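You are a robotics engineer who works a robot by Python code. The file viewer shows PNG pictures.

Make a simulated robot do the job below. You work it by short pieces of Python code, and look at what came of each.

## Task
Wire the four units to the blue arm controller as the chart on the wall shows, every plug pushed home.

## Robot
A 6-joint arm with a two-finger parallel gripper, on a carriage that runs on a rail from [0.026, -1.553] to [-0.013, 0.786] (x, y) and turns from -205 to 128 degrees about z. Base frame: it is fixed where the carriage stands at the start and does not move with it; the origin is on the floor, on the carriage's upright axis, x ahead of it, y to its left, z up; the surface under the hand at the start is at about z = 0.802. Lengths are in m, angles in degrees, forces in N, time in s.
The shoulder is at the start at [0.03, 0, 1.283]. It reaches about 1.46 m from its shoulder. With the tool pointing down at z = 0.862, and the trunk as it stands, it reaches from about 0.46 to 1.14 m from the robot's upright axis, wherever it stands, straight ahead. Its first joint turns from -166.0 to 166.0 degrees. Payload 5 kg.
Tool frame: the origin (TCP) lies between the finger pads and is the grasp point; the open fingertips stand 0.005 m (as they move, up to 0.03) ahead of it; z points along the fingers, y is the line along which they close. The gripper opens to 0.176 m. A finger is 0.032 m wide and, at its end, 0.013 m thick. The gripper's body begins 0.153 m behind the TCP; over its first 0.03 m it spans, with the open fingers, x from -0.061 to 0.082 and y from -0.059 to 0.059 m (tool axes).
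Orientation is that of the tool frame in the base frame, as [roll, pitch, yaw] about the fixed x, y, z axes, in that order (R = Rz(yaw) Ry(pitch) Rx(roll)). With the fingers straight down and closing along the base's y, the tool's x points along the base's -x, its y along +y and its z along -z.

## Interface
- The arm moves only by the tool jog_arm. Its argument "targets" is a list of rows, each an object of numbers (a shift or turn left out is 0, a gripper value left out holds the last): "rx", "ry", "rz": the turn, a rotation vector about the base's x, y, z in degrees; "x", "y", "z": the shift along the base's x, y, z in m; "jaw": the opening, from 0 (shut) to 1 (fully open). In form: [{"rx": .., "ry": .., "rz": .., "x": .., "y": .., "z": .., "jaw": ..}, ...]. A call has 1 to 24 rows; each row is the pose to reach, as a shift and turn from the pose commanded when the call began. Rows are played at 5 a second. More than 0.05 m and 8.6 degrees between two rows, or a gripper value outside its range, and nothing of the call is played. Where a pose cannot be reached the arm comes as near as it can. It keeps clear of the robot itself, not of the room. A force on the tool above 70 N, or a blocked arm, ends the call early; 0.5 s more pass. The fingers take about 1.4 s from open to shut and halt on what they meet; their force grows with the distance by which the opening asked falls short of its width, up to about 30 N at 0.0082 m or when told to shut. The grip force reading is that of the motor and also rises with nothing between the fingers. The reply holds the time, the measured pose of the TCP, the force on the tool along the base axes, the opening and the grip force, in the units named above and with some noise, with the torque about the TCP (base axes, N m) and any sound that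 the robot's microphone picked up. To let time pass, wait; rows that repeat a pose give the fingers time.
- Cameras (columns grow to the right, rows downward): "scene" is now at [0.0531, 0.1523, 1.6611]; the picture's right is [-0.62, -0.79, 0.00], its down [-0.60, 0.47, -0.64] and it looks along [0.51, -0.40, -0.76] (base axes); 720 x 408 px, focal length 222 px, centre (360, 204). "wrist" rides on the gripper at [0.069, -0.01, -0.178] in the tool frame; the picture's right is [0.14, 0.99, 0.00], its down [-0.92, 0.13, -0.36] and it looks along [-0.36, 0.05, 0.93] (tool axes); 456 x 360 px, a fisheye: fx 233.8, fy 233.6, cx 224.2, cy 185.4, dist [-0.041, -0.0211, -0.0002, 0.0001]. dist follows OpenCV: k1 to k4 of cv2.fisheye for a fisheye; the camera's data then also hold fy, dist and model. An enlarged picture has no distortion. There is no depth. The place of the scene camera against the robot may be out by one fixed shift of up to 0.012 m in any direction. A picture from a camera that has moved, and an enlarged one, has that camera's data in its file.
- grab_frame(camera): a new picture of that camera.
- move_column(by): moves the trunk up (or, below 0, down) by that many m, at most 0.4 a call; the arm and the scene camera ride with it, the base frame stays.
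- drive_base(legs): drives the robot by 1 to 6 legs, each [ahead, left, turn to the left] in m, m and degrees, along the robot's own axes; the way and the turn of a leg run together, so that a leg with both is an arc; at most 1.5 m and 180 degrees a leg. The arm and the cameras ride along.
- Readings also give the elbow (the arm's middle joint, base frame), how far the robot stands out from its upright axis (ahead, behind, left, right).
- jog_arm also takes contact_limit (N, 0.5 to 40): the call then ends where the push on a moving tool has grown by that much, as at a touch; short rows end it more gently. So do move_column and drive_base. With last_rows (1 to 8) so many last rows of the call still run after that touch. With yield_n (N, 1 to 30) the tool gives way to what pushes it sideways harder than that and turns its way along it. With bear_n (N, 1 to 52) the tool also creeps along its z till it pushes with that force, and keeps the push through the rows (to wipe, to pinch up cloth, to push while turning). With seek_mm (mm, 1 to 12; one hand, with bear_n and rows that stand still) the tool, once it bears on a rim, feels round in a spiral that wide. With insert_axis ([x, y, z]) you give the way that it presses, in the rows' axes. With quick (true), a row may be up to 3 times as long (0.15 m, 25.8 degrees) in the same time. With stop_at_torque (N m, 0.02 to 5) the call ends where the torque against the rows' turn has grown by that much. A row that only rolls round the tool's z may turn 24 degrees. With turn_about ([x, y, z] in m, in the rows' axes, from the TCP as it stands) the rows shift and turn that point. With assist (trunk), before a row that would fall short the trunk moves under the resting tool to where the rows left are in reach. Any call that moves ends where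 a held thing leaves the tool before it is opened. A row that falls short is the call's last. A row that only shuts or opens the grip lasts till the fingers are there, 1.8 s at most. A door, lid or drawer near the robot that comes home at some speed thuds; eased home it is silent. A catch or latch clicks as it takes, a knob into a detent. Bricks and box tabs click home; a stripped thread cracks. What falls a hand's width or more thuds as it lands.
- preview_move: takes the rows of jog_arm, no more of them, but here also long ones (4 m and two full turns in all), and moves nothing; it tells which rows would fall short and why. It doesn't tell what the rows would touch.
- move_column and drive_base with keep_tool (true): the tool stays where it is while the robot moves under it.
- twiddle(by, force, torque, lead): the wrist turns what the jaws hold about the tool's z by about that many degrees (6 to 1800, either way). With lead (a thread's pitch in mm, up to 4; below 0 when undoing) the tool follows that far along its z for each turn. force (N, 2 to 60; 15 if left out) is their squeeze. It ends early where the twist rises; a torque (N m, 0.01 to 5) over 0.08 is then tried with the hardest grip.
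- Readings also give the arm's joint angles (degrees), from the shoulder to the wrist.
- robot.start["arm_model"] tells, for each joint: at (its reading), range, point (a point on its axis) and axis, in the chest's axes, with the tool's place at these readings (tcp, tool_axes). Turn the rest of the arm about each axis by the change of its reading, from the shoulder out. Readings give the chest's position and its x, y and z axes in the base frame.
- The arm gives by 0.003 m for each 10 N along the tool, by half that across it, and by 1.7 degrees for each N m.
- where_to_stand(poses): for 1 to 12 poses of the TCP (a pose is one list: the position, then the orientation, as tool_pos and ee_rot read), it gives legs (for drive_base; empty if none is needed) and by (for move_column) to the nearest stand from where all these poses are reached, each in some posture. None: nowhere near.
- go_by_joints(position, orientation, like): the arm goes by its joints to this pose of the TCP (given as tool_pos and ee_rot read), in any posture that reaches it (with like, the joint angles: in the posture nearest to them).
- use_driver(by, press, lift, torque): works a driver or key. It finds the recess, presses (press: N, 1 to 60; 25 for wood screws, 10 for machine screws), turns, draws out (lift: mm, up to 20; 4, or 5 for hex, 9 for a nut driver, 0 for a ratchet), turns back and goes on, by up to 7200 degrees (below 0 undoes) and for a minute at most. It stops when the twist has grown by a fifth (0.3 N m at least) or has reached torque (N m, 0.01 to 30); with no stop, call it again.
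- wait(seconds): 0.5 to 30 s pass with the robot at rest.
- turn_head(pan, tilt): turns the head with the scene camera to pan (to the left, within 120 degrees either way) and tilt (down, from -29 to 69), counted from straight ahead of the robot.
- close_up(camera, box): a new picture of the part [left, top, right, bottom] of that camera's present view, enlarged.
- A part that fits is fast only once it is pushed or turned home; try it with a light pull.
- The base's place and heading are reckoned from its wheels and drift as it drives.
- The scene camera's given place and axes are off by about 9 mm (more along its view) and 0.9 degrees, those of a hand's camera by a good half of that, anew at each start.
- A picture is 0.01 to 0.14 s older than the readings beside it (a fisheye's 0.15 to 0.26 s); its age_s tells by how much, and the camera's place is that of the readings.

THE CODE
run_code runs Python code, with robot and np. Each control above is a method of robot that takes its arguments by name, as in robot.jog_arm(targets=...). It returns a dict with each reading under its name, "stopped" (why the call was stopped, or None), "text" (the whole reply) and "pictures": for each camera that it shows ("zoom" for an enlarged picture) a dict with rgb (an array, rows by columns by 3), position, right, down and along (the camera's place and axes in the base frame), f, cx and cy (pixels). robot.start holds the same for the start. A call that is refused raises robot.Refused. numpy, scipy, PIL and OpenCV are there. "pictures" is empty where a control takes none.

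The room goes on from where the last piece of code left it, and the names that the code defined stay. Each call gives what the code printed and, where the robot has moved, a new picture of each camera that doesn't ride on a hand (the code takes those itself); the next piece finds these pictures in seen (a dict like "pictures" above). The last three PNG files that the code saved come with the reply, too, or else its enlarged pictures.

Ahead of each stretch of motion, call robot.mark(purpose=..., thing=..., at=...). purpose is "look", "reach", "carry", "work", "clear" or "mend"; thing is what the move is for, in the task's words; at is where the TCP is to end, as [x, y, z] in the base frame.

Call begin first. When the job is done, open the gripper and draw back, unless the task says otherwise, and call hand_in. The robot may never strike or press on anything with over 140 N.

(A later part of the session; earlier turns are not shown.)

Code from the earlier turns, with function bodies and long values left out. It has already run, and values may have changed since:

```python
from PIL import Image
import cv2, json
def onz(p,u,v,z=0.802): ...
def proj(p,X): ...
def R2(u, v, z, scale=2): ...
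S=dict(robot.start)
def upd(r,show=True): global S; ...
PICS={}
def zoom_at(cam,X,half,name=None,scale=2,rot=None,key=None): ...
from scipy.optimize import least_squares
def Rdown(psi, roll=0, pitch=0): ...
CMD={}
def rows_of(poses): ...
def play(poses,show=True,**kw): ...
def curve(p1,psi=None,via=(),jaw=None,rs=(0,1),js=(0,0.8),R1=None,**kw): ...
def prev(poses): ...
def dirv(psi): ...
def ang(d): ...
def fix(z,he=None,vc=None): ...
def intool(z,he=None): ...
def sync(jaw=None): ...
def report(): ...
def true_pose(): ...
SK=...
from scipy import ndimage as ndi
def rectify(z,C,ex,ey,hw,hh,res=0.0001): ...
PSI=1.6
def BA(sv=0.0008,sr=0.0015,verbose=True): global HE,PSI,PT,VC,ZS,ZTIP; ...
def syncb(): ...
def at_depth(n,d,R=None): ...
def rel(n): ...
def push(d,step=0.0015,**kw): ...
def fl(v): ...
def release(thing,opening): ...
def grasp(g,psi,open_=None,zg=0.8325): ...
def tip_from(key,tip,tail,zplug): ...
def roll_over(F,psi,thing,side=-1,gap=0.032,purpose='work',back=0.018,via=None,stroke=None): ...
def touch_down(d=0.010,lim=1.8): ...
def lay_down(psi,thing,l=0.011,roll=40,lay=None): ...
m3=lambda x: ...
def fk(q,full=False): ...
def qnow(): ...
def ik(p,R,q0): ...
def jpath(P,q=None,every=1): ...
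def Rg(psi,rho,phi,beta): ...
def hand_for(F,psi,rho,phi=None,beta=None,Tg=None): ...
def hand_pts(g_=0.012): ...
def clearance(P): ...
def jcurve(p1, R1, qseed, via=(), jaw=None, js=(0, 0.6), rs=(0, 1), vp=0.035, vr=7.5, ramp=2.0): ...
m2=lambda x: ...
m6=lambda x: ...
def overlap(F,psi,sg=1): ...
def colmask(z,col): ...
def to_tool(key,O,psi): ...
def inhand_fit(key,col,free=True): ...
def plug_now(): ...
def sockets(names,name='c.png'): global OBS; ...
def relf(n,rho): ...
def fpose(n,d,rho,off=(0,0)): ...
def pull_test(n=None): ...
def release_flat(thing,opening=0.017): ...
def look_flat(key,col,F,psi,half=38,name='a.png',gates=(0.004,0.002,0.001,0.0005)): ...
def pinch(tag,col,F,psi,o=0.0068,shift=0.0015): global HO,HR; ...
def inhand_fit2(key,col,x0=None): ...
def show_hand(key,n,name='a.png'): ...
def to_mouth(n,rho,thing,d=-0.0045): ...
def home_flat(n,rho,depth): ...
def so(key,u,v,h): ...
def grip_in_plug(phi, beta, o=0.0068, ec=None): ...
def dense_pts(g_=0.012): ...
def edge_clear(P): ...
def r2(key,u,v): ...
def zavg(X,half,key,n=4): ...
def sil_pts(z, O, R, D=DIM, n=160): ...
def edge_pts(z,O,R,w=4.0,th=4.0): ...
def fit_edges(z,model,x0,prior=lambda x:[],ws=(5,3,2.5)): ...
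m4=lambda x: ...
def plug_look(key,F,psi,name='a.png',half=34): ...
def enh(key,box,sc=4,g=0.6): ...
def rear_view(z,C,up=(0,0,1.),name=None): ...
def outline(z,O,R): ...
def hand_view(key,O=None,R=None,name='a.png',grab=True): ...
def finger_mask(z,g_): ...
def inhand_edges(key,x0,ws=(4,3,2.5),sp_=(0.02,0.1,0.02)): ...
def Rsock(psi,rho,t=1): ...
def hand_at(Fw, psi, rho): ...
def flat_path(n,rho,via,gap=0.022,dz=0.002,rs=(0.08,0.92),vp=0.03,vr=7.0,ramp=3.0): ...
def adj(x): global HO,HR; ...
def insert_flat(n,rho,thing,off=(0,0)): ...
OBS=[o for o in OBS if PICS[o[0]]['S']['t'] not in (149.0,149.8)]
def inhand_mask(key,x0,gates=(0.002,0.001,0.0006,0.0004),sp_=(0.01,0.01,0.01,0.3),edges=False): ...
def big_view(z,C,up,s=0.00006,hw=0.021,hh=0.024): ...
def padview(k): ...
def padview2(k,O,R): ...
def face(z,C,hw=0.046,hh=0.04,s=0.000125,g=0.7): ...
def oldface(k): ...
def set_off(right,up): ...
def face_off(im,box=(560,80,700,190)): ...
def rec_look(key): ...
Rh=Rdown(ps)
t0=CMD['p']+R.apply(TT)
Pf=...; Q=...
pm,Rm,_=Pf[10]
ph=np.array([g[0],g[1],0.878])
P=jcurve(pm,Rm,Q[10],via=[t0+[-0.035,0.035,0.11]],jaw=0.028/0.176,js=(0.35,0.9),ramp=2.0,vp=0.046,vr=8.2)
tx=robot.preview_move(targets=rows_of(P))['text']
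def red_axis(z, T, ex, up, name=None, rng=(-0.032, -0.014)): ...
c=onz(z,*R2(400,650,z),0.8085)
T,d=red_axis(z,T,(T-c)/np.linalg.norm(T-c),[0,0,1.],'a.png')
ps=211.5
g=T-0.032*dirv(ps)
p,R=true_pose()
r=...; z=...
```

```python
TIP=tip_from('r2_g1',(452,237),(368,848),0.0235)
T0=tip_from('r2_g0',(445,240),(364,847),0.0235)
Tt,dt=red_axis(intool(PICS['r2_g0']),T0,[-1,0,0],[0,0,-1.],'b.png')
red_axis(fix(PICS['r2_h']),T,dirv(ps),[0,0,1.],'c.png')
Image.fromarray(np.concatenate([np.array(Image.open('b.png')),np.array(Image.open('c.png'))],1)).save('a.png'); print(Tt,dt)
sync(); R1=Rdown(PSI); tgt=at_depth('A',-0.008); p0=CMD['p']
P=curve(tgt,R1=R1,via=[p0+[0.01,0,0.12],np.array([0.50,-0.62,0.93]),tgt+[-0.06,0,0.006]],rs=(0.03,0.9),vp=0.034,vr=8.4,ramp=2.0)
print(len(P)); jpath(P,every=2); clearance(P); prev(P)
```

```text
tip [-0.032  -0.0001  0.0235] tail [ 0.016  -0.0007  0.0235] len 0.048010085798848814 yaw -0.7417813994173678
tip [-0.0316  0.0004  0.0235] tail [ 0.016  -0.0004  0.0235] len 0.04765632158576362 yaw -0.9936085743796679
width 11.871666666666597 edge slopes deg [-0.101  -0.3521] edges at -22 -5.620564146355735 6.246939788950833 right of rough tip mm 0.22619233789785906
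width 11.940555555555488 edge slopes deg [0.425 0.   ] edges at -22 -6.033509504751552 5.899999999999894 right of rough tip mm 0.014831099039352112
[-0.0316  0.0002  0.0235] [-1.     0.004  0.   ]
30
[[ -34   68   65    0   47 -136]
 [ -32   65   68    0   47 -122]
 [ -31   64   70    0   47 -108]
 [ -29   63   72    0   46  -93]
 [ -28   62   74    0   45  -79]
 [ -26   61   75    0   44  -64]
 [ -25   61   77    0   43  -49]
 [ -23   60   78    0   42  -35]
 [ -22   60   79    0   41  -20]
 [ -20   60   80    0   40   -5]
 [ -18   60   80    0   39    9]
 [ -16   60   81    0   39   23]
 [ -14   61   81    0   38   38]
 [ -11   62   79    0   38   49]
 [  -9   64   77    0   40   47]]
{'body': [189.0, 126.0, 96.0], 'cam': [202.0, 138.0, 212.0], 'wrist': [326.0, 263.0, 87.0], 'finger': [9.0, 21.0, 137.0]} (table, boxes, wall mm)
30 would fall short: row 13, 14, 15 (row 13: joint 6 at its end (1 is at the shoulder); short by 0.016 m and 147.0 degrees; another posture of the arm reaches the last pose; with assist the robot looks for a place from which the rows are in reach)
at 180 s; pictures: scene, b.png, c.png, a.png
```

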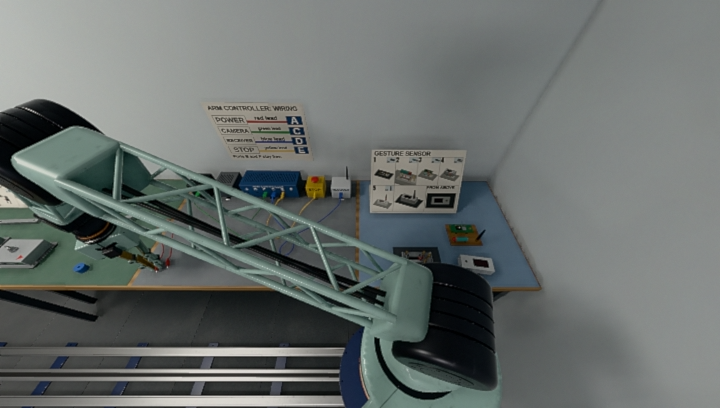

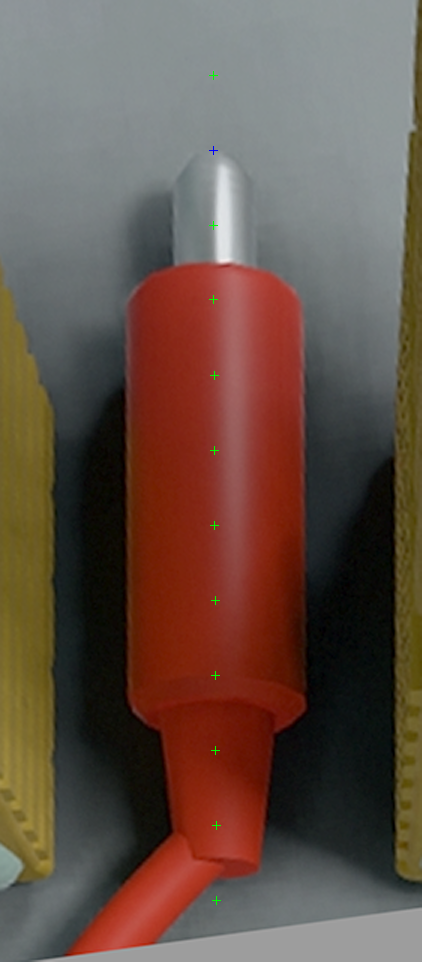

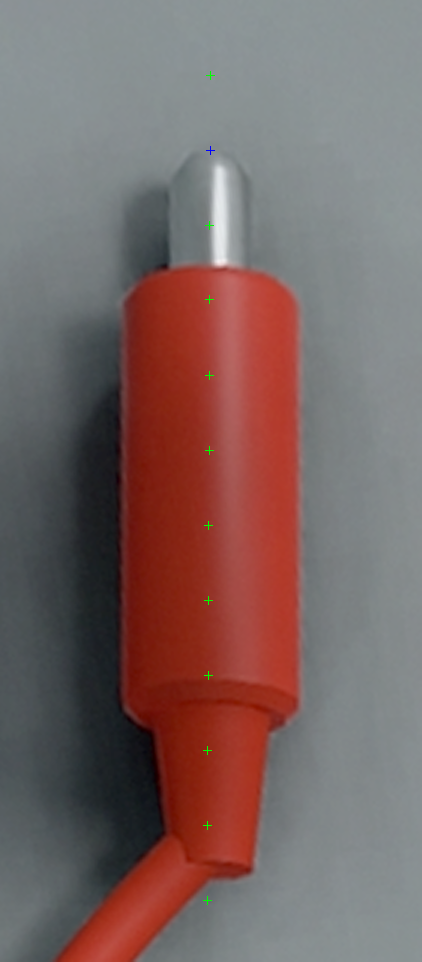

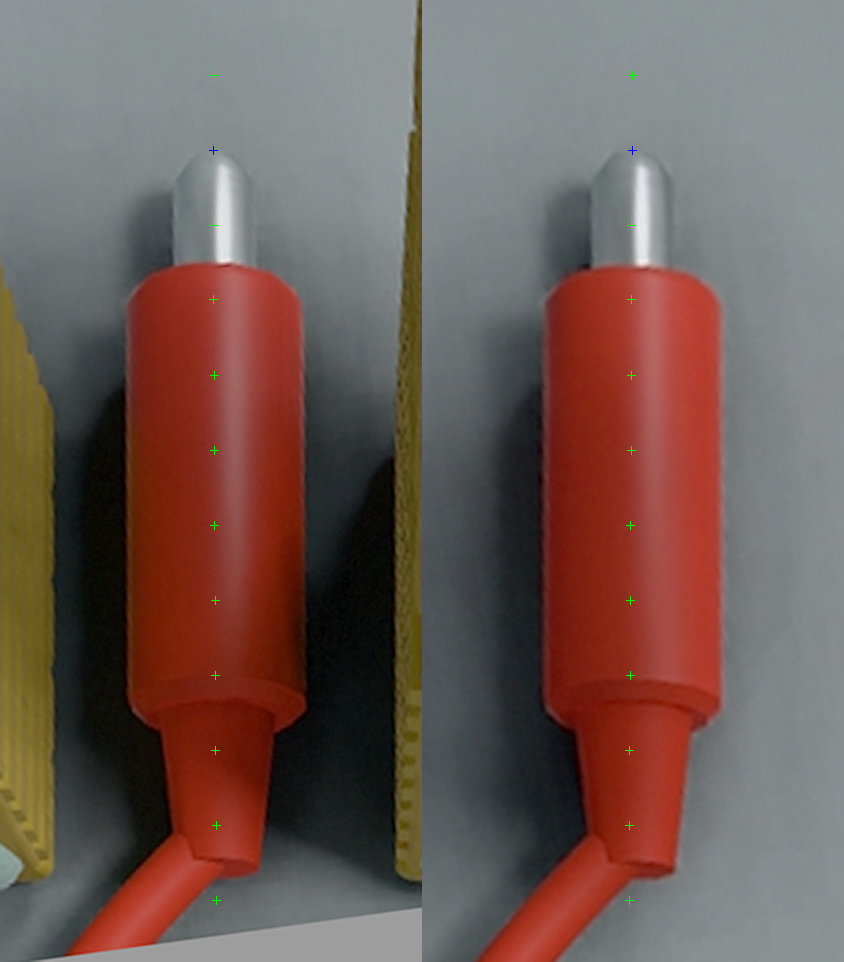

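```python
rows_of0=rows_of
def rows_of(poses):
    rows=rows_of0(poses); last=np.zeros(3)
    for w in rows:
        v=np.array([w.get(k,0.) for k in('rx','ry','rz')]); n=np.linalg.norm(v)
        if n>90 and np.linalg.norm(v*(1-360/n)-last)<np.linalg.norm(v-last): v=v*(1-360/n); w.update(rx=float(v[0]),ry=float(v[1]),rz=float(v[2]))
        last=v
    return rows
TIP=np.array([-0.0322,-0.0001,0.0239]); tgt=at_depth('A',-0.008)
via=[p0+[0.01,0,0.12],np.array([0.50,-0.62,0.93]),tgt+[-0.06,0,0.006]]
P=curve(tgt,R1=R1,via=via,rs=(0.03,0.9),vp=0.036,vr=11.4,ramp=2.5)
tx=robot.preview_move(targets=rows_of(P[:24]))['text']; print(len(P),tx); assert 'every row' in tx and len(P)<=24
robot.mark(purpose='carry',thing='red lead plug to port A',at=fl(tgt))
try: r=play(P)
except robot.Refused as e:
    print('refused:',e); r=play(curve(tgt,R1=R1,via=via,rs=(0.03,0.9),vp=0.034,vr=8.2,ramp=2.5))
report(); sockets(['POW','A','B','F']); BA(verbose=False); rel('A')
z=zoom_at('wrist',SK['A']+[-0.025,0,0],42,'a.png',key='A_1')
zoom_at('scene',np.array([0.50,-0.52,0.81]),50,'b.png',key='red_s2')
```

```text
24 every row is in reach
refused: row 3 steps farther than a row can; nothing moved
{'stopped': None, 't': 183.3, 'tool_pos': [0.4805, -0.6014, 0.9129], 'ee_rot': [179.8, -0.2, -79.0], 'contact_force': [0.2, -0.2, 0.5], 'ft_torque': [0.02, 0.02, -0.02], 'opening': 0.0117, 'finger_force': 29.5}
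['joint angles: [-23.6, 60.5, 0.0, 77.3, 0.1, 42.5, -38.8]', "joints allow a turn about the tool's z of: [210.0, -130.0]"] err [0.0009 0.0005 0.0013] [-0.1921  0.0349  0.2569]
{'stopped': None, 't': 186.7, 'tool_pos': [0.6727, -0.7309, 0.8652], 'ee_rot': [-179.7, -0.2, -178.5], 'contact_force': [-0.3, -0.6, 0.4], 'ft_torque': [0.02, 0.02, 0.0], 'opening': 0.0117, 'finger_force': 29.6}
['joint angles: [-9.5, 63.7, 0.0, 76.2, -0.2, 40.3, 47.0]', "joints allow a turn about the tool's z of: [120.0, -220.0]"] err [ 0.0003  0.0009 -0.0007] [-0.3041  0.1937  0.6289]
true [ 0.6726 -0.731   0.8652] psi 1.44 err mm [ 0.1634  0.8652 -0.7125] deg [-0.2781  0.0877  0.5704]
POW@186.7 [6.5 6.3] [ 0.0198 -1.299  -0.9038]
A@186.7 rejected (np.float64(4.800000000000001), np.float64(6.1000000000000005))
B@186.7 rejected (np.float64(14.200000000000001), np.float64(11.4))
F@186.7 [4.1 3.9] [-0.0114  0.7494 -0.047 ]
frame shift mm/deg [-0.0509 -0.2713] -0.11233434456830181
HE mm [-3.2786 -3.2385  3.6808] deg [-0.1312 -0.3488  0.099 ] sd [0.259  0.2297 0.2678] [0.0406 0.0392 0.0402] 
ztip 0.0292 dz -0.0001 line [0.7147 0.0162 0.8419] psi 0.93 sd [0.0005 0.0015 0.0003] cost 101.7 171
186.7 [-0.3216  0.4875  1.4109] [ 0.0044 -0.0099 -0.0319]
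tip rel. socket (in, left, up) mm [-8.33  1.86  0.73] rot [-0.27  0.08  0.48]
at 187 s; pictures: scene, c.png, a.png, b.png
```

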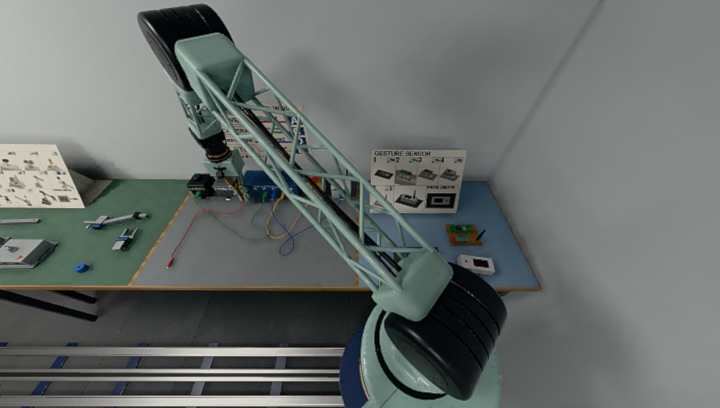

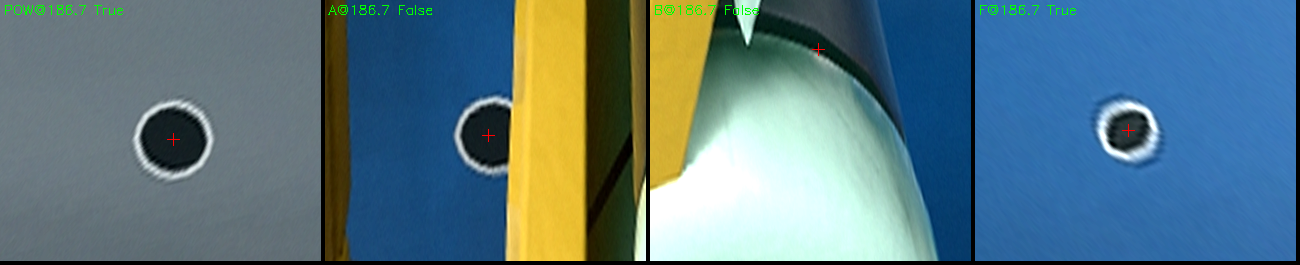

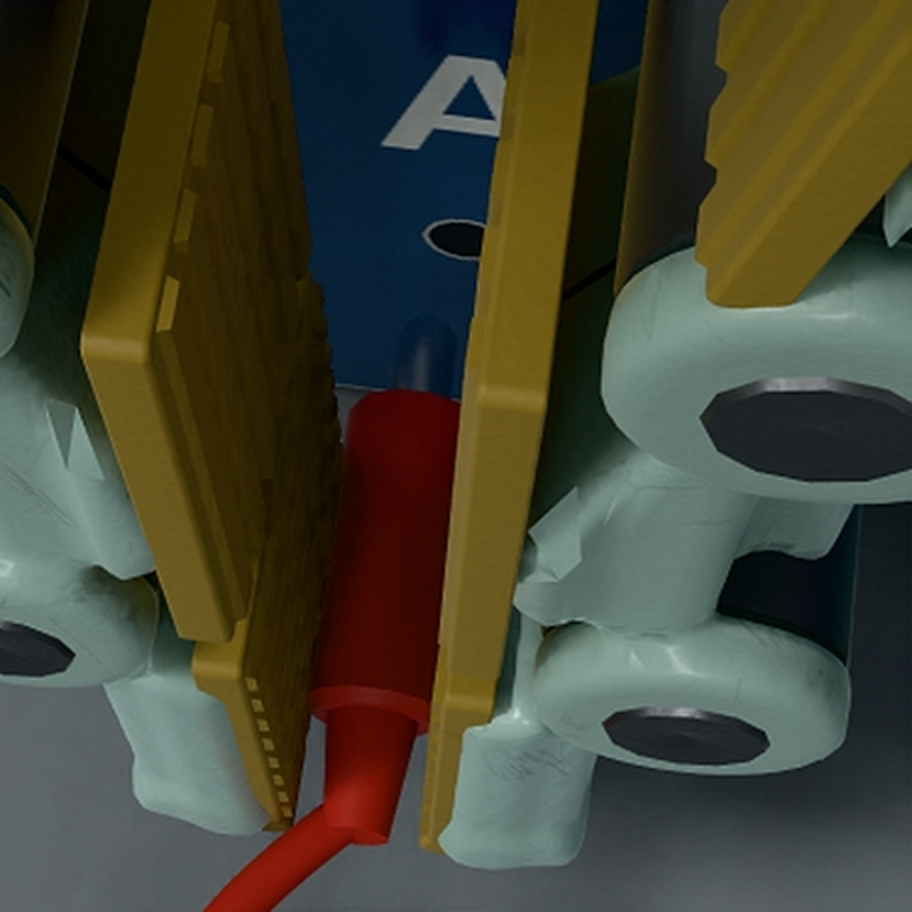

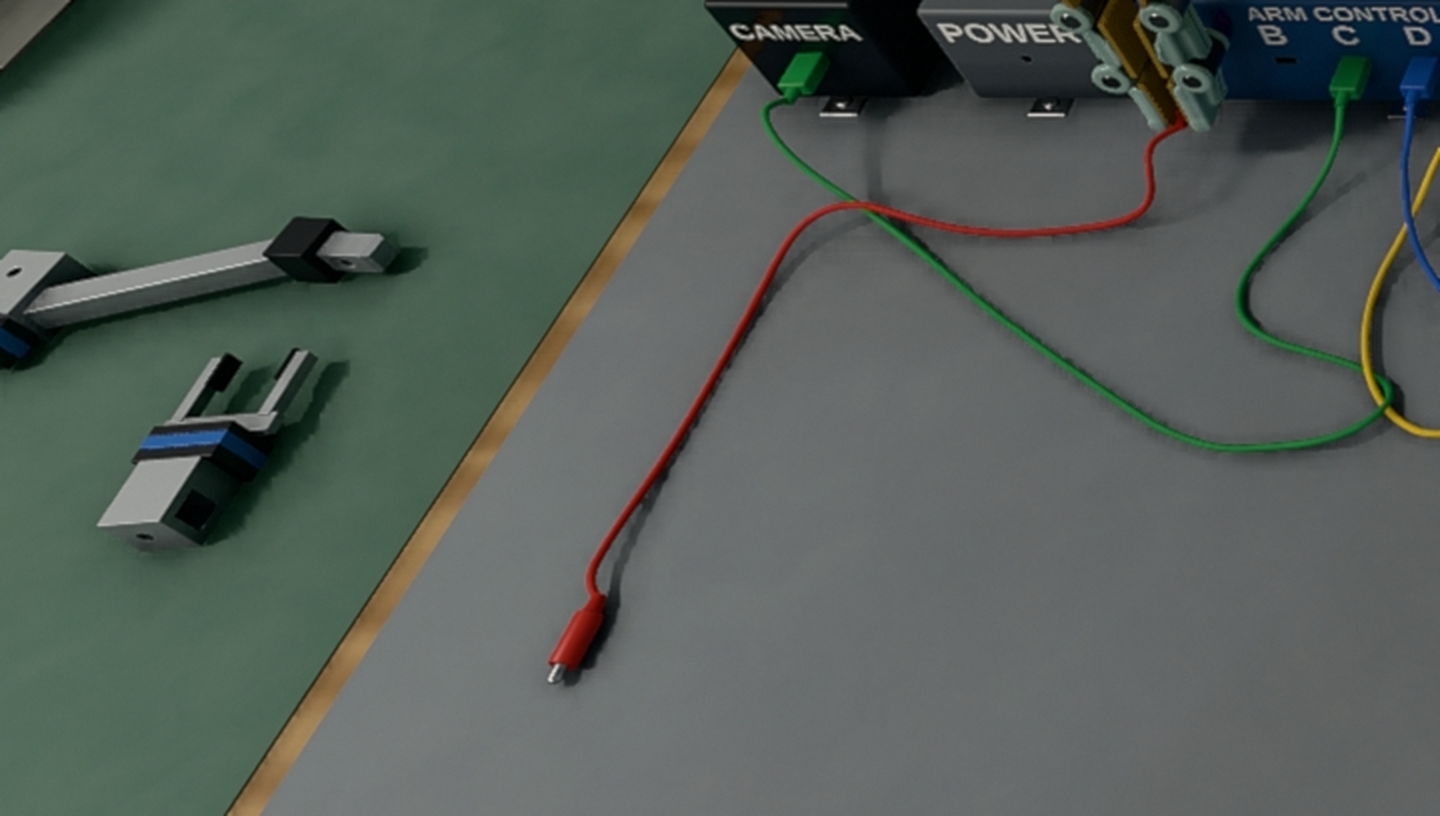

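```python
tip_from('A_1',(431,313),(356,835),0.0239)
def rim_obs(n):
    # circle through the visible (left) part of the dark hole's edge
    global OBS
    key=f"{n}@{S['t']}"; z=fix(PICS[key]); im,X=rectify(z,SK[n],dirv(PSI-90),[0,0,-1],0.008,0.008); gr=cv2.GaussianBlur(im.astype(np.float32).mean(2),(0,0),1); c=np.array([80.,80.])
    for it in range(3):
        th=np.radians(np.linspace(75,285,40)); rr=np.arange(20,52,0.25); E=[]
        for t in th:
            q=c+rr[:,None]*[np.cos(t),np.sin(t)]; E.append(q[np.argmax(np.gradient(ndi.map_coordinates(gr,[q[:,1],q[:,0]],order=1)))])
        E=np.array(E); s=least_squares(lambda x:np.linalg.norm(E-x,axis=1)-33.5,c,loss='soft_l1'); c=s.x
    P_=SK[n]+(c[0]-80)*1e-4*dirv(PSI-90)-[0,0,(c[1]-80)*1e-4]; print('hole right, down mm',(c-80)/10,'spread',np.std(s.fun).round(2),np.mean(s.fun).round(2))
    v=cv2.resize(np.clip(im*2.,0,255).astype(np.uint8),None,fx=4,fy=4); cv2.circle(v,(int(c[0]*4+2),int(c[1]*4+2)),134,(255,0,0),1); Image.fromarray(v).save('a.png')
    OBS=[o for o in OBS if o[0]!=key]+[(key,n,*proj(z,P_))]
rim_obs('A'); BA(verbose=False); rel('A')
```

```text
tip [-0.0323 -0.0001  0.0239] tail [ 0.0161 -0.0005  0.0239] len 0.04839406296894596 yaw -0.4391320267066698
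hole right, down mm [ 0.1176 -0.0933] spread 0.98 -0.67
frame shift mm/deg [-0.0568 -0.2793] -0.11308003534284558
HE mm [-3.2822 -3.2025  3.6915] deg [-0.1246 -0.3477  0.1049] sd [0.2585 0.2163 0.2656] [0.038  0.0389 0.0388] 
ztip 0.0292 dz -0.0002 line [0.7147 0.0161 0.8419] psi 0.92 sd [0.0005 0.0015 0.0002] cost 102.2 173
186.7 [-0.3213  0.587   1.3612] [-0.0232 -0.01   -0.0471]
tip rel. socket (in, left, up) mm [-8.33  1.96  0.68] rot [-0.3   0.08  0.47]
at 187 s; pictures: a.png
```

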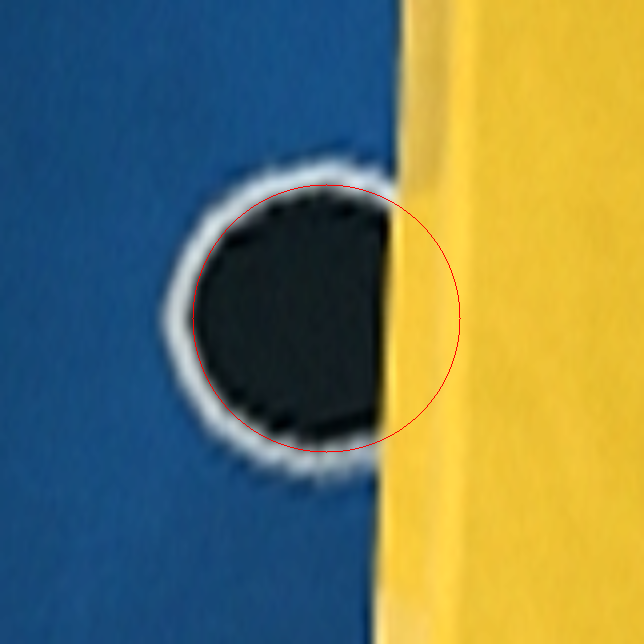

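```python
def insert_round(n,thing):
    global R1
    R1=Rdown(PSI); syncb(); robot.mark(purpose='work',thing=thing,at=fl(at_depth(n,0.010)))
    r=play([(at_depth(n,d),R1,None) for d in (-0.006,-0.003,-0.0005,0.0015,0.0035,0.0055)],contact_limit=8); return r,rel(n)
r,o=insert_round('A','red lead plug into port A')
if not r['stopped'] and o[0]>1.5:
    r=push(0.0045+0.0052,step=0.002,contact_limit=30); o=rel('A')
z=zoom_at('wrist',SK['A']+[-0.02,0,0],40,'a.png',key='A_2')
```

```text
{'stopped': None, 't': 188.2, 'tool_pos': [0.6826, -0.7325, 0.8658], 'ee_rot': [179.9, -0.2, -179.3], 'contact_force': [-3.8, 1.4, -0.9], 'ft_torque': [0.05, 0.15, 0.04], 'opening': 0.0117, 'finger_force': 30.1}
['joint angles: [-8.7, 64.1, 0.0, 75.2, 0.5, 40.7, 46.6]', "joints allow a turn about the tool's z of: [120.0, -220.0]"] err [-0.0035 -0.0005 -0.    ] [ 0.0972  0.2014 -0.2229]
tip rel. socket (in, left, up) mm [ 2.76 -0.63 -0.1 ] rot [ 0.16  0.23 -0.32]
{'stopped': None, 't': 189.5, 'tool_pos': [0.6911, -0.7329, 0.8659], 'ee_rot': [179.8, -0.6, -179.3], 'contact_force': [-12.3, 2.3, 0.3], 'ft_torque': [0.07, 0.3, 0.08], 'opening': 0.0117, 'finger_force': 30.1}
['joint angles: [-8.3, 64.6, 0.0, 73.9, 0.9, 41.8, 45.8]', "joints allow a turn about the tool's z of: [120.0, -210.0]", 'heard: snap'] err [-0.0047 -0.0011  0.0001] [ 0.1915  0.6028 -0.2238]
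tip rel. socket (in, left, up) mm [10.04 -0.93 -0.91] rot [ 0.2   0.54 -0.28]
at 189 s; pictures: scene, a.png
```

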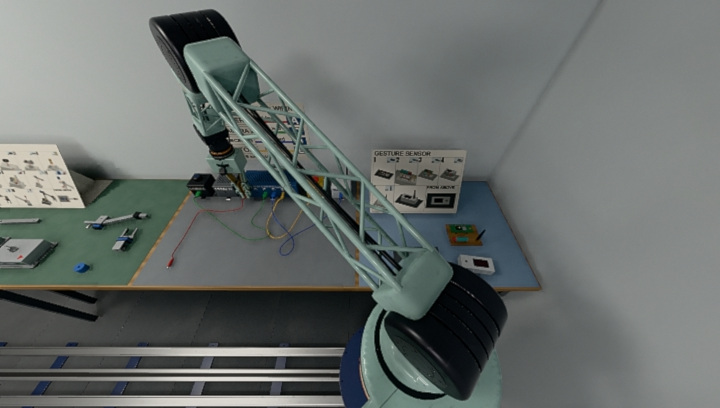

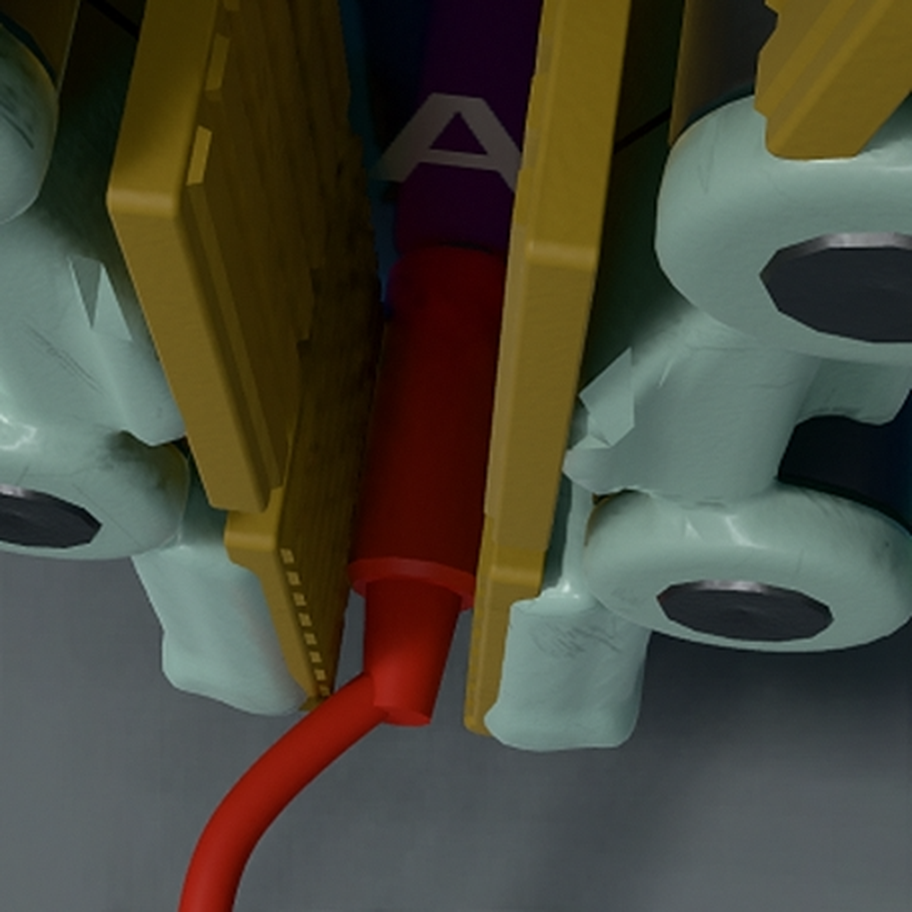

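```python
r=push(-0.0066,step=0.0027); o=rel('A')
if S['contact_force'][0]>2.3 and o[0]>8.5:
    r=release('red lead plug in port A',0.026); report()
z=zoom_at('wrist',SK['A']+[-0.02,0,0],40,'a.png',key='A_3')
z=zoom_at('scene',np.array([0.38,-0.52,0.81]),34,'b.png',key='red_s3')
```

```text
{'stopped': None, 't': 190.2, 'tool_pos': [0.6909, -0.7328, 0.8657], 'ee_rot': [179.8, -0.1, -179.5], 'contact_force': [-0.3, 0.6, -3.5], 'ft_torque': [0.05, 0.11, 0.06], 'opening': 0.0117, 'finger_force': 29.3}
['joint angles: [-8.5, 64.4, 0.0, 74.3, 0.5, 41.2, 46.4]', "joints allow a turn about the tool's z of: [120.0, -220.0]"] err [ 0.0017 -0.0009 -0.0001] [ 0.1987  0.1025 -0.4229]
tip rel. socket (in, left, up) mm [ 9.97 -0.19 -0.47] rot [ 0.26  0.08 -0.4 ]
at 190 s; pictures: scene, a.png, b.png
```

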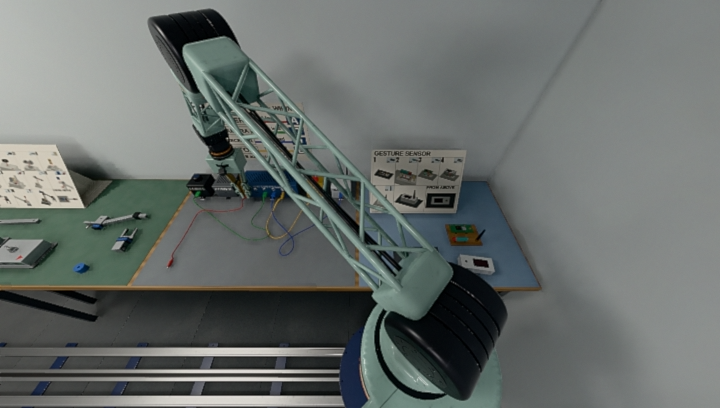

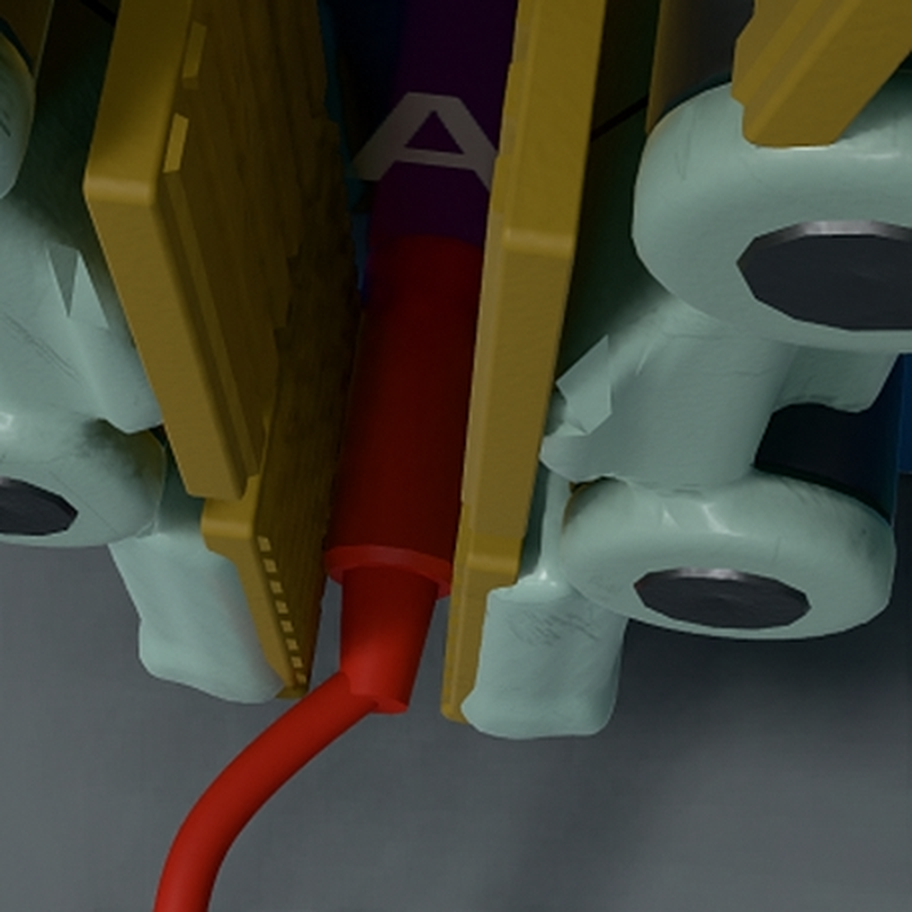

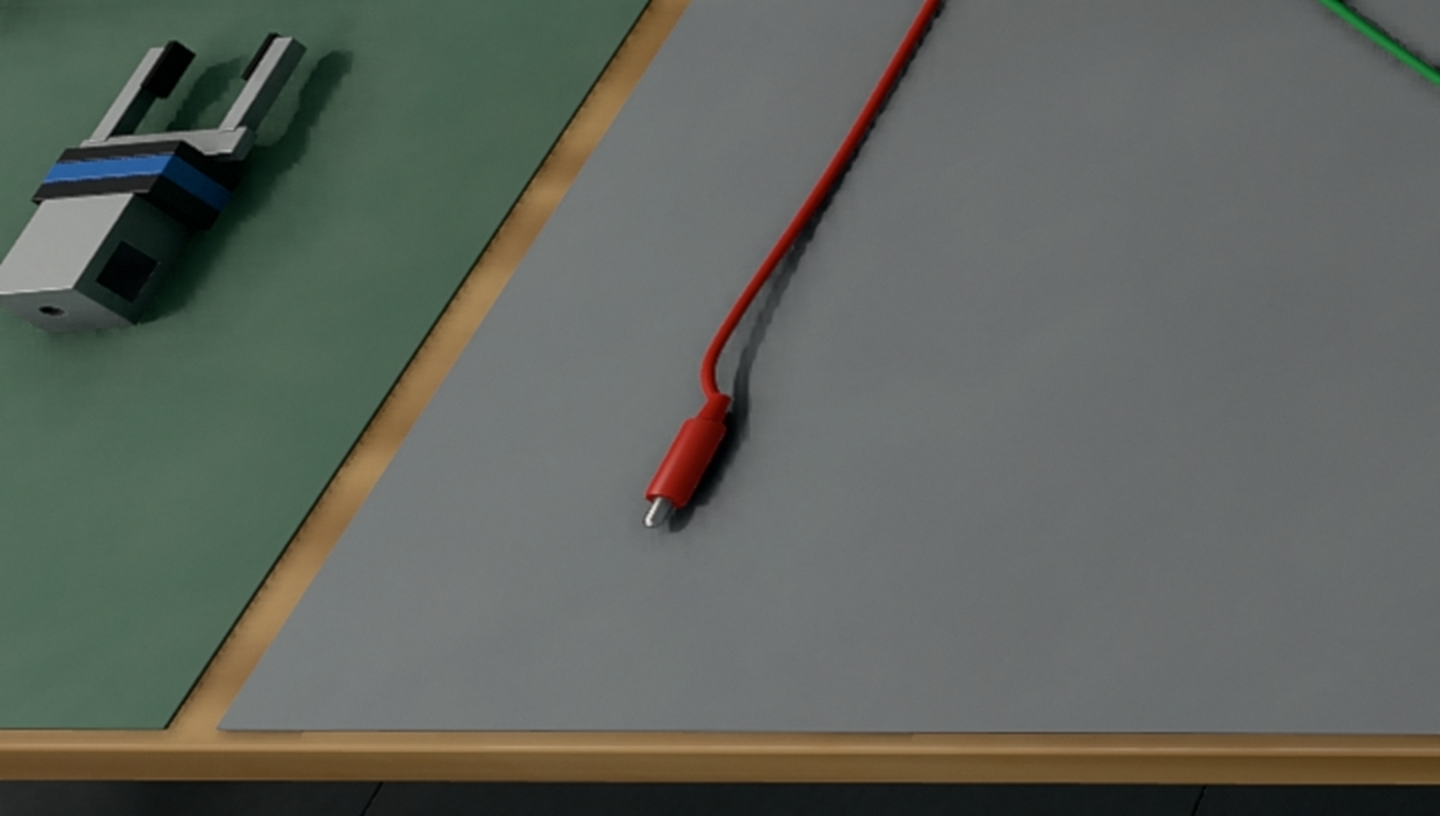

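```python
r=push(-0.002,step=0.0027); o=rel('A')
if S['contact_force'][0]>2.0 and o[0]>8.5:
    p=CMD['p']+0.002*dirv(PSI); R=CMD['R']; robot.mark(purpose='clear',thing='red lead plug in port A',at=fl(p+[-0.004,0,0.022]))
    r=play([(CMD['p'],R,0.026/0.176),(p+[-0.002,0,0.006],R,None),(p+[-0.005,0,0.022],R,None)]); report()
z=zoom_at('wrist',SK['A']+[-0.02,0,0],40,'a.png',key='A_4')
a=so('red_s3',651,521,0.808)+[-0.006,-0.002,0]; c=so('red_s3',720,399,0.808)+[-0.004,-0.002,0]; ps=ang(a-c)%360; print(a,c,ps,np.linalg.norm(a-c))
```

```text
{'stopped': None, 't': 190.6, 'tool_pos': [0.6908, -0.733, 0.8655], 'ee_rot': [179.6, 0.1, -179.4], 'contact_force': [6.1, 3.7, -3.9], 'ft_torque': [0.19, -0.17, 0.09], 'opening': 0.0117, 'finger_force': 29.6}
['joint angles: [-8.5, 64.3, 0.0, 74.8, 0.3, 40.5, 46.5]', "joints allow a turn about the tool's z of: [120.0, -220.0]"] err [ 0.0036 -0.001  -0.0003] [ 0.4013 -0.0947 -0.3224]
tip rel. socket (in, left, up) mm [10.38 -0.82 -0.37] rot [ 0.44 -0.16 -0.37]
{'stopped': None, 't': 192.5, 'tool_pos': [0.6855, -0.7331, 0.8888], 'ee_rot': [179.8, 0.1, -179.4], 'contact_force': [0.2, -0.6, -1.2], 'ft_torque': [0.01, 0.03, -0.02], 'opening': 0.0265, 'finger_force': 0.1}
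['joint angles: [-8.7, 62.4, 0.0, 75.8, 0.0, 41.5, 46.9]', "joints allow a turn about the tool's z of: [120.0, -220.0]"] err [ 0.0013 -0.0012  0.001 ] [ 0.2013 -0.0973 -0.3225]
true [ 0.6858 -0.7328  0.8885] psi 0.6 err mm [ 1.6498 -0.8293  0.6723] deg [ 0.2115 -0.1821 -0.3185]
[ 0.3206 -0.5212  0.808 ] [ 0.3671 -0.5198  0.808 ] 181.6934647932473 0.046513488498122604
at 193 s; pictures: scene, a.png
```

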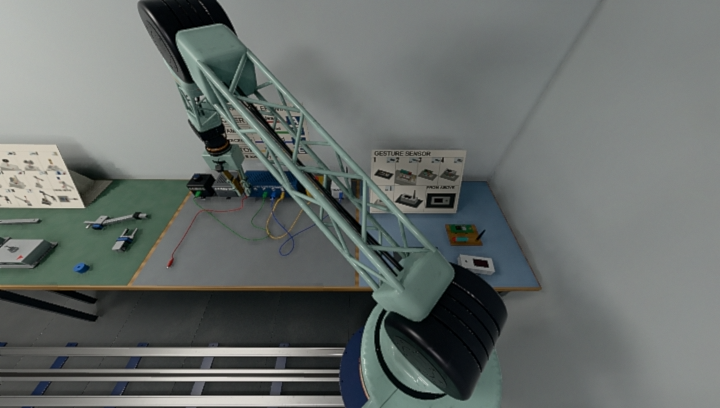

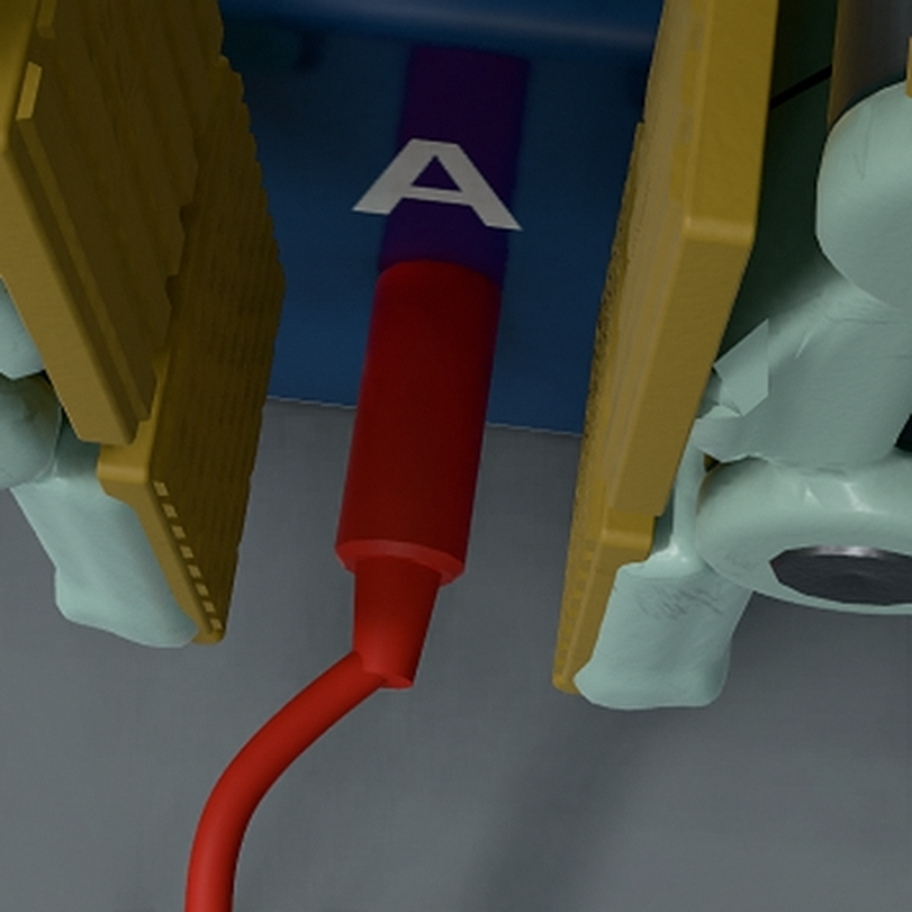

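```python
sockets(['POW','F']); BA(verbose=False)
sync(); g=a-0.032*dirv(ps); ph=np.array([g[0],g[1],0.874]); p0=CMD['p']
P=curve(ph,ps,via=[p0+[-0.11,0.03,0.05],ph+[0.08,-0.05,0.06]],vp=0.036,vr=8.4,ramp=2.2)
clearance(P); tx=robot.preview_move(targets=rows_of(P[:24]))['text']; print(len(P),tx); assert 'every row' in tx
robot.mark(purpose='reach',thing='other red lead plug',at=[float(g[0]),float(g[1]),0.8325])
r=play(P); report(); sync()
z=zoom_at('wrist',a-0.024*dirv(ps),44,'a.png',key='r1_h')
```

```text
POW@192.5 [6.6 6.5] [-0.0443  2.7482 -5.4664]
F@192.5 [4.2 4. ] [ 0.0249 -1.5462 -3.3025]
frame shift mm/deg [-0.2664 -0.2729] -0.056226603831859304
HE mm [-3.2849 -3.2125  3.5999] deg [-0.128  -0.3522  0.1029] sd [0.257  0.2155 0.2625] [0.0378 0.0389 0.0387] 
ztip 0.0291 dz -0.0001 line [0.7144 0.0172 0.8419] psi 0.98 sd [0.0005 0.0013 0.0002] cost 108.5 177
192.5 [ 1.0344 -0.292   1.1405] [ 0.0099 -0.0156 -0.081 ]
{'body': [225.0, 151.0, 87.0], 'cam': [237.0, 163.0, 202.0], 'wrist': [362.0, 279.0, 79.0], 'finger': [44.0, 11.0, 126.0]} (table, boxes, wall mm)
24 every row is in reach
{'stopped': None, 't': 197.8, 'tool_pos': [0.3515, -0.521, 0.8746], 'ee_rot': [179.9, -0.6, 1.4], 'contact_force': [0.1, -0.2, -0.2], 'ft_torque': [0.07, 0.02, 0.02], 'opening': 0.0265, 'finger_force': 0.1}
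['joint angles: [-32.8, 64.6, 0.0, 72.7, -0.7, 42.6, -109.3]', "joints allow a turn about the tool's z of: [280.0, -60.0]"] err [-0.001  -0.0008  0.0006] [-0.0838 -0.6025 -0.294 ]
true [ 0.3518 -0.521   0.8734] psi 181.43 err mm [-0.7524 -0.7709 -0.6475] deg [-0.0641 -0.4265 -0.2651]
at 198 s; pictures: scene, c.png, a.png
```

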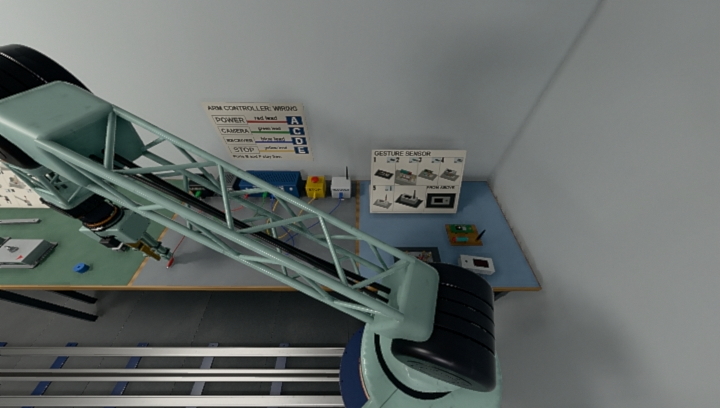

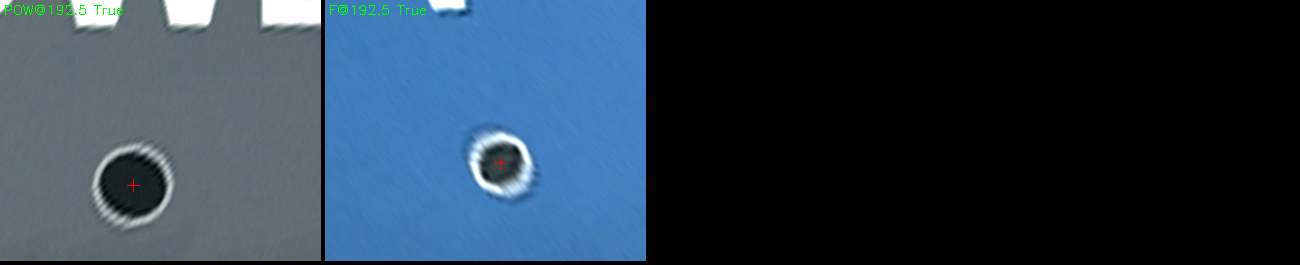

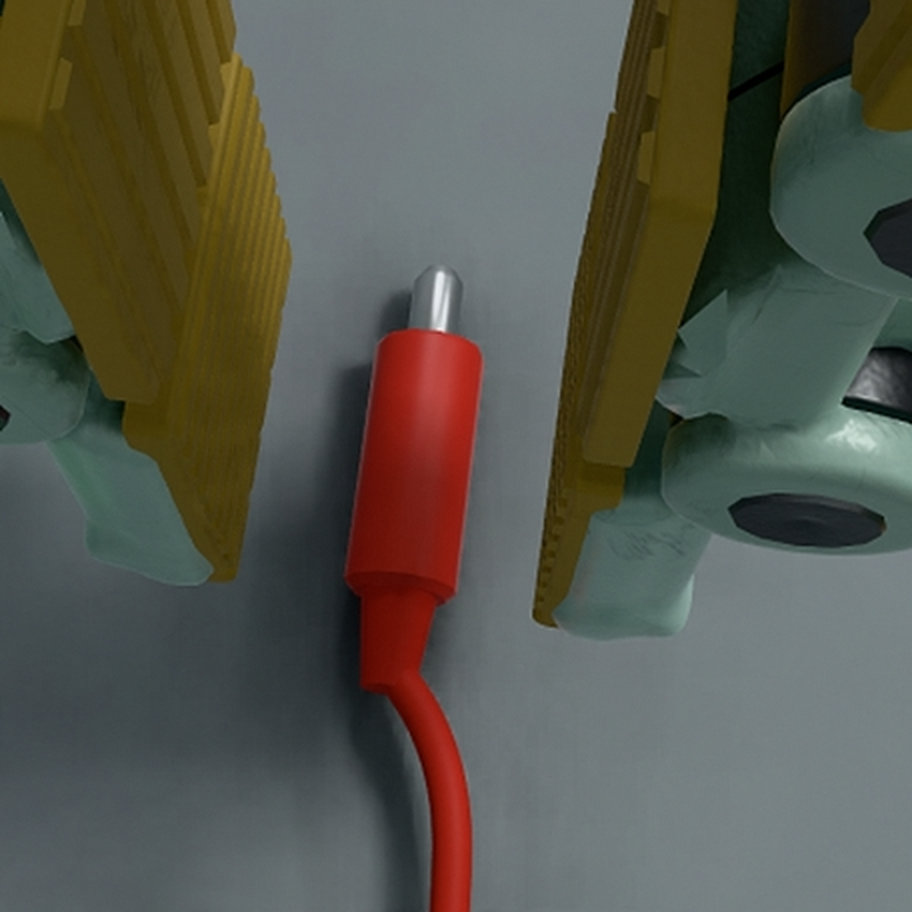

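```python
z=fix(PICS['r1_h']); T=onz(z,*R2(439,264,z),0.8083); c=onz(z,*R2(385,686,z),0.8083); print(T,c,np.linalg.norm(T-c),ang(T-c)%360)
T,d=red_axis(z,T,(T-c)/np.linalg.norm(T-c),[0,0,1.],'c.png'); ps1=ang(d)%360; print(T,ps1); assert abs(ps1-ps)<4
ps=ps1; g=T-0.0325*dirv(ps)
r=grasp(g,ps,0.023)
z=zoom_at('wrist',T-0.022*dirv(ps),36,'b.png',key='r1_g0')
p,R=true_pose()
if not r['stopped'] and p[2]<0.8348 and abs(S['contact_force'][2])<3:
    r=play([(CMD['p'],CMD['R'],0.0)])
    z=zoom_at('wrist',T-0.022*dirv(ps),36,'a.png',key='r1_g1'); print(true_pose()[0])
```

```text
[ 0.3202 -0.5233  0.8083] [ 0.3677 -0.5211  0.8083] 0.04759585103318783 182.58201459461807
width 11.752777777777688 edge slopes deg [ 0.8038 -0.    ] edges at -22 -5.639450977567899 6.099999999999902 right of rough tip mm 0.3845848294356689
[ 0.3202 -0.5229  0.8083] 182.18014254995308
{'stopped': None, 't': 199.3, 'tool_pos': [0.3512, -0.5216, 0.8331], 'ee_rot': [179.9, 0.1, 2.5], 'contact_force': [0.5, 0.1, 0.0], 'ft_torque': [0.01, 0.03, 0.0], 'opening': 0.0237, 'finger_force': 0.0}
['joint angles: [-32.6, 67.4, 0.0, 71.5, 0.1, 41.2, -111.0]', "joints allow a turn about the tool's z of: [280.0, -60.0]"] err [-0.0014  0.0001  0.0006] [-0.104   0.0958  0.3199]
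true [ 0.3516 -0.5211  0.8324] psi 182.44 err mm [-1.0066  0.5501 -0.0611] deg [-0.085   0.1321  0.2608]
{'stopped': None, 't': 199.8, 'tool_pos': [0.3513, -0.5216, 0.833], 'ee_rot': [179.9, 0.1, 2.5], 'contact_force': [-0.2, 0.4, -0.1], 'ft_torque': [0.01, 0.0, 0.03], 'opening': 0.0114, 'finger_force': 29.4}
['mean force: [-0.02, 0.43, 0.35]', 'joint angles: [-32.6, 67.4, 0.0, 71.5, 0.1, 41.2, -111.1]', "joints allow a turn about the tool's z of: [280.0, -60.0]"] err [-0.0013  0.0001  0.0005] [-0.104   0.0958  0.3199]
[ 0.3517 -0.5211  0.8323]
at 200 s; pictures: scene, c.png, b.png, a.png
```

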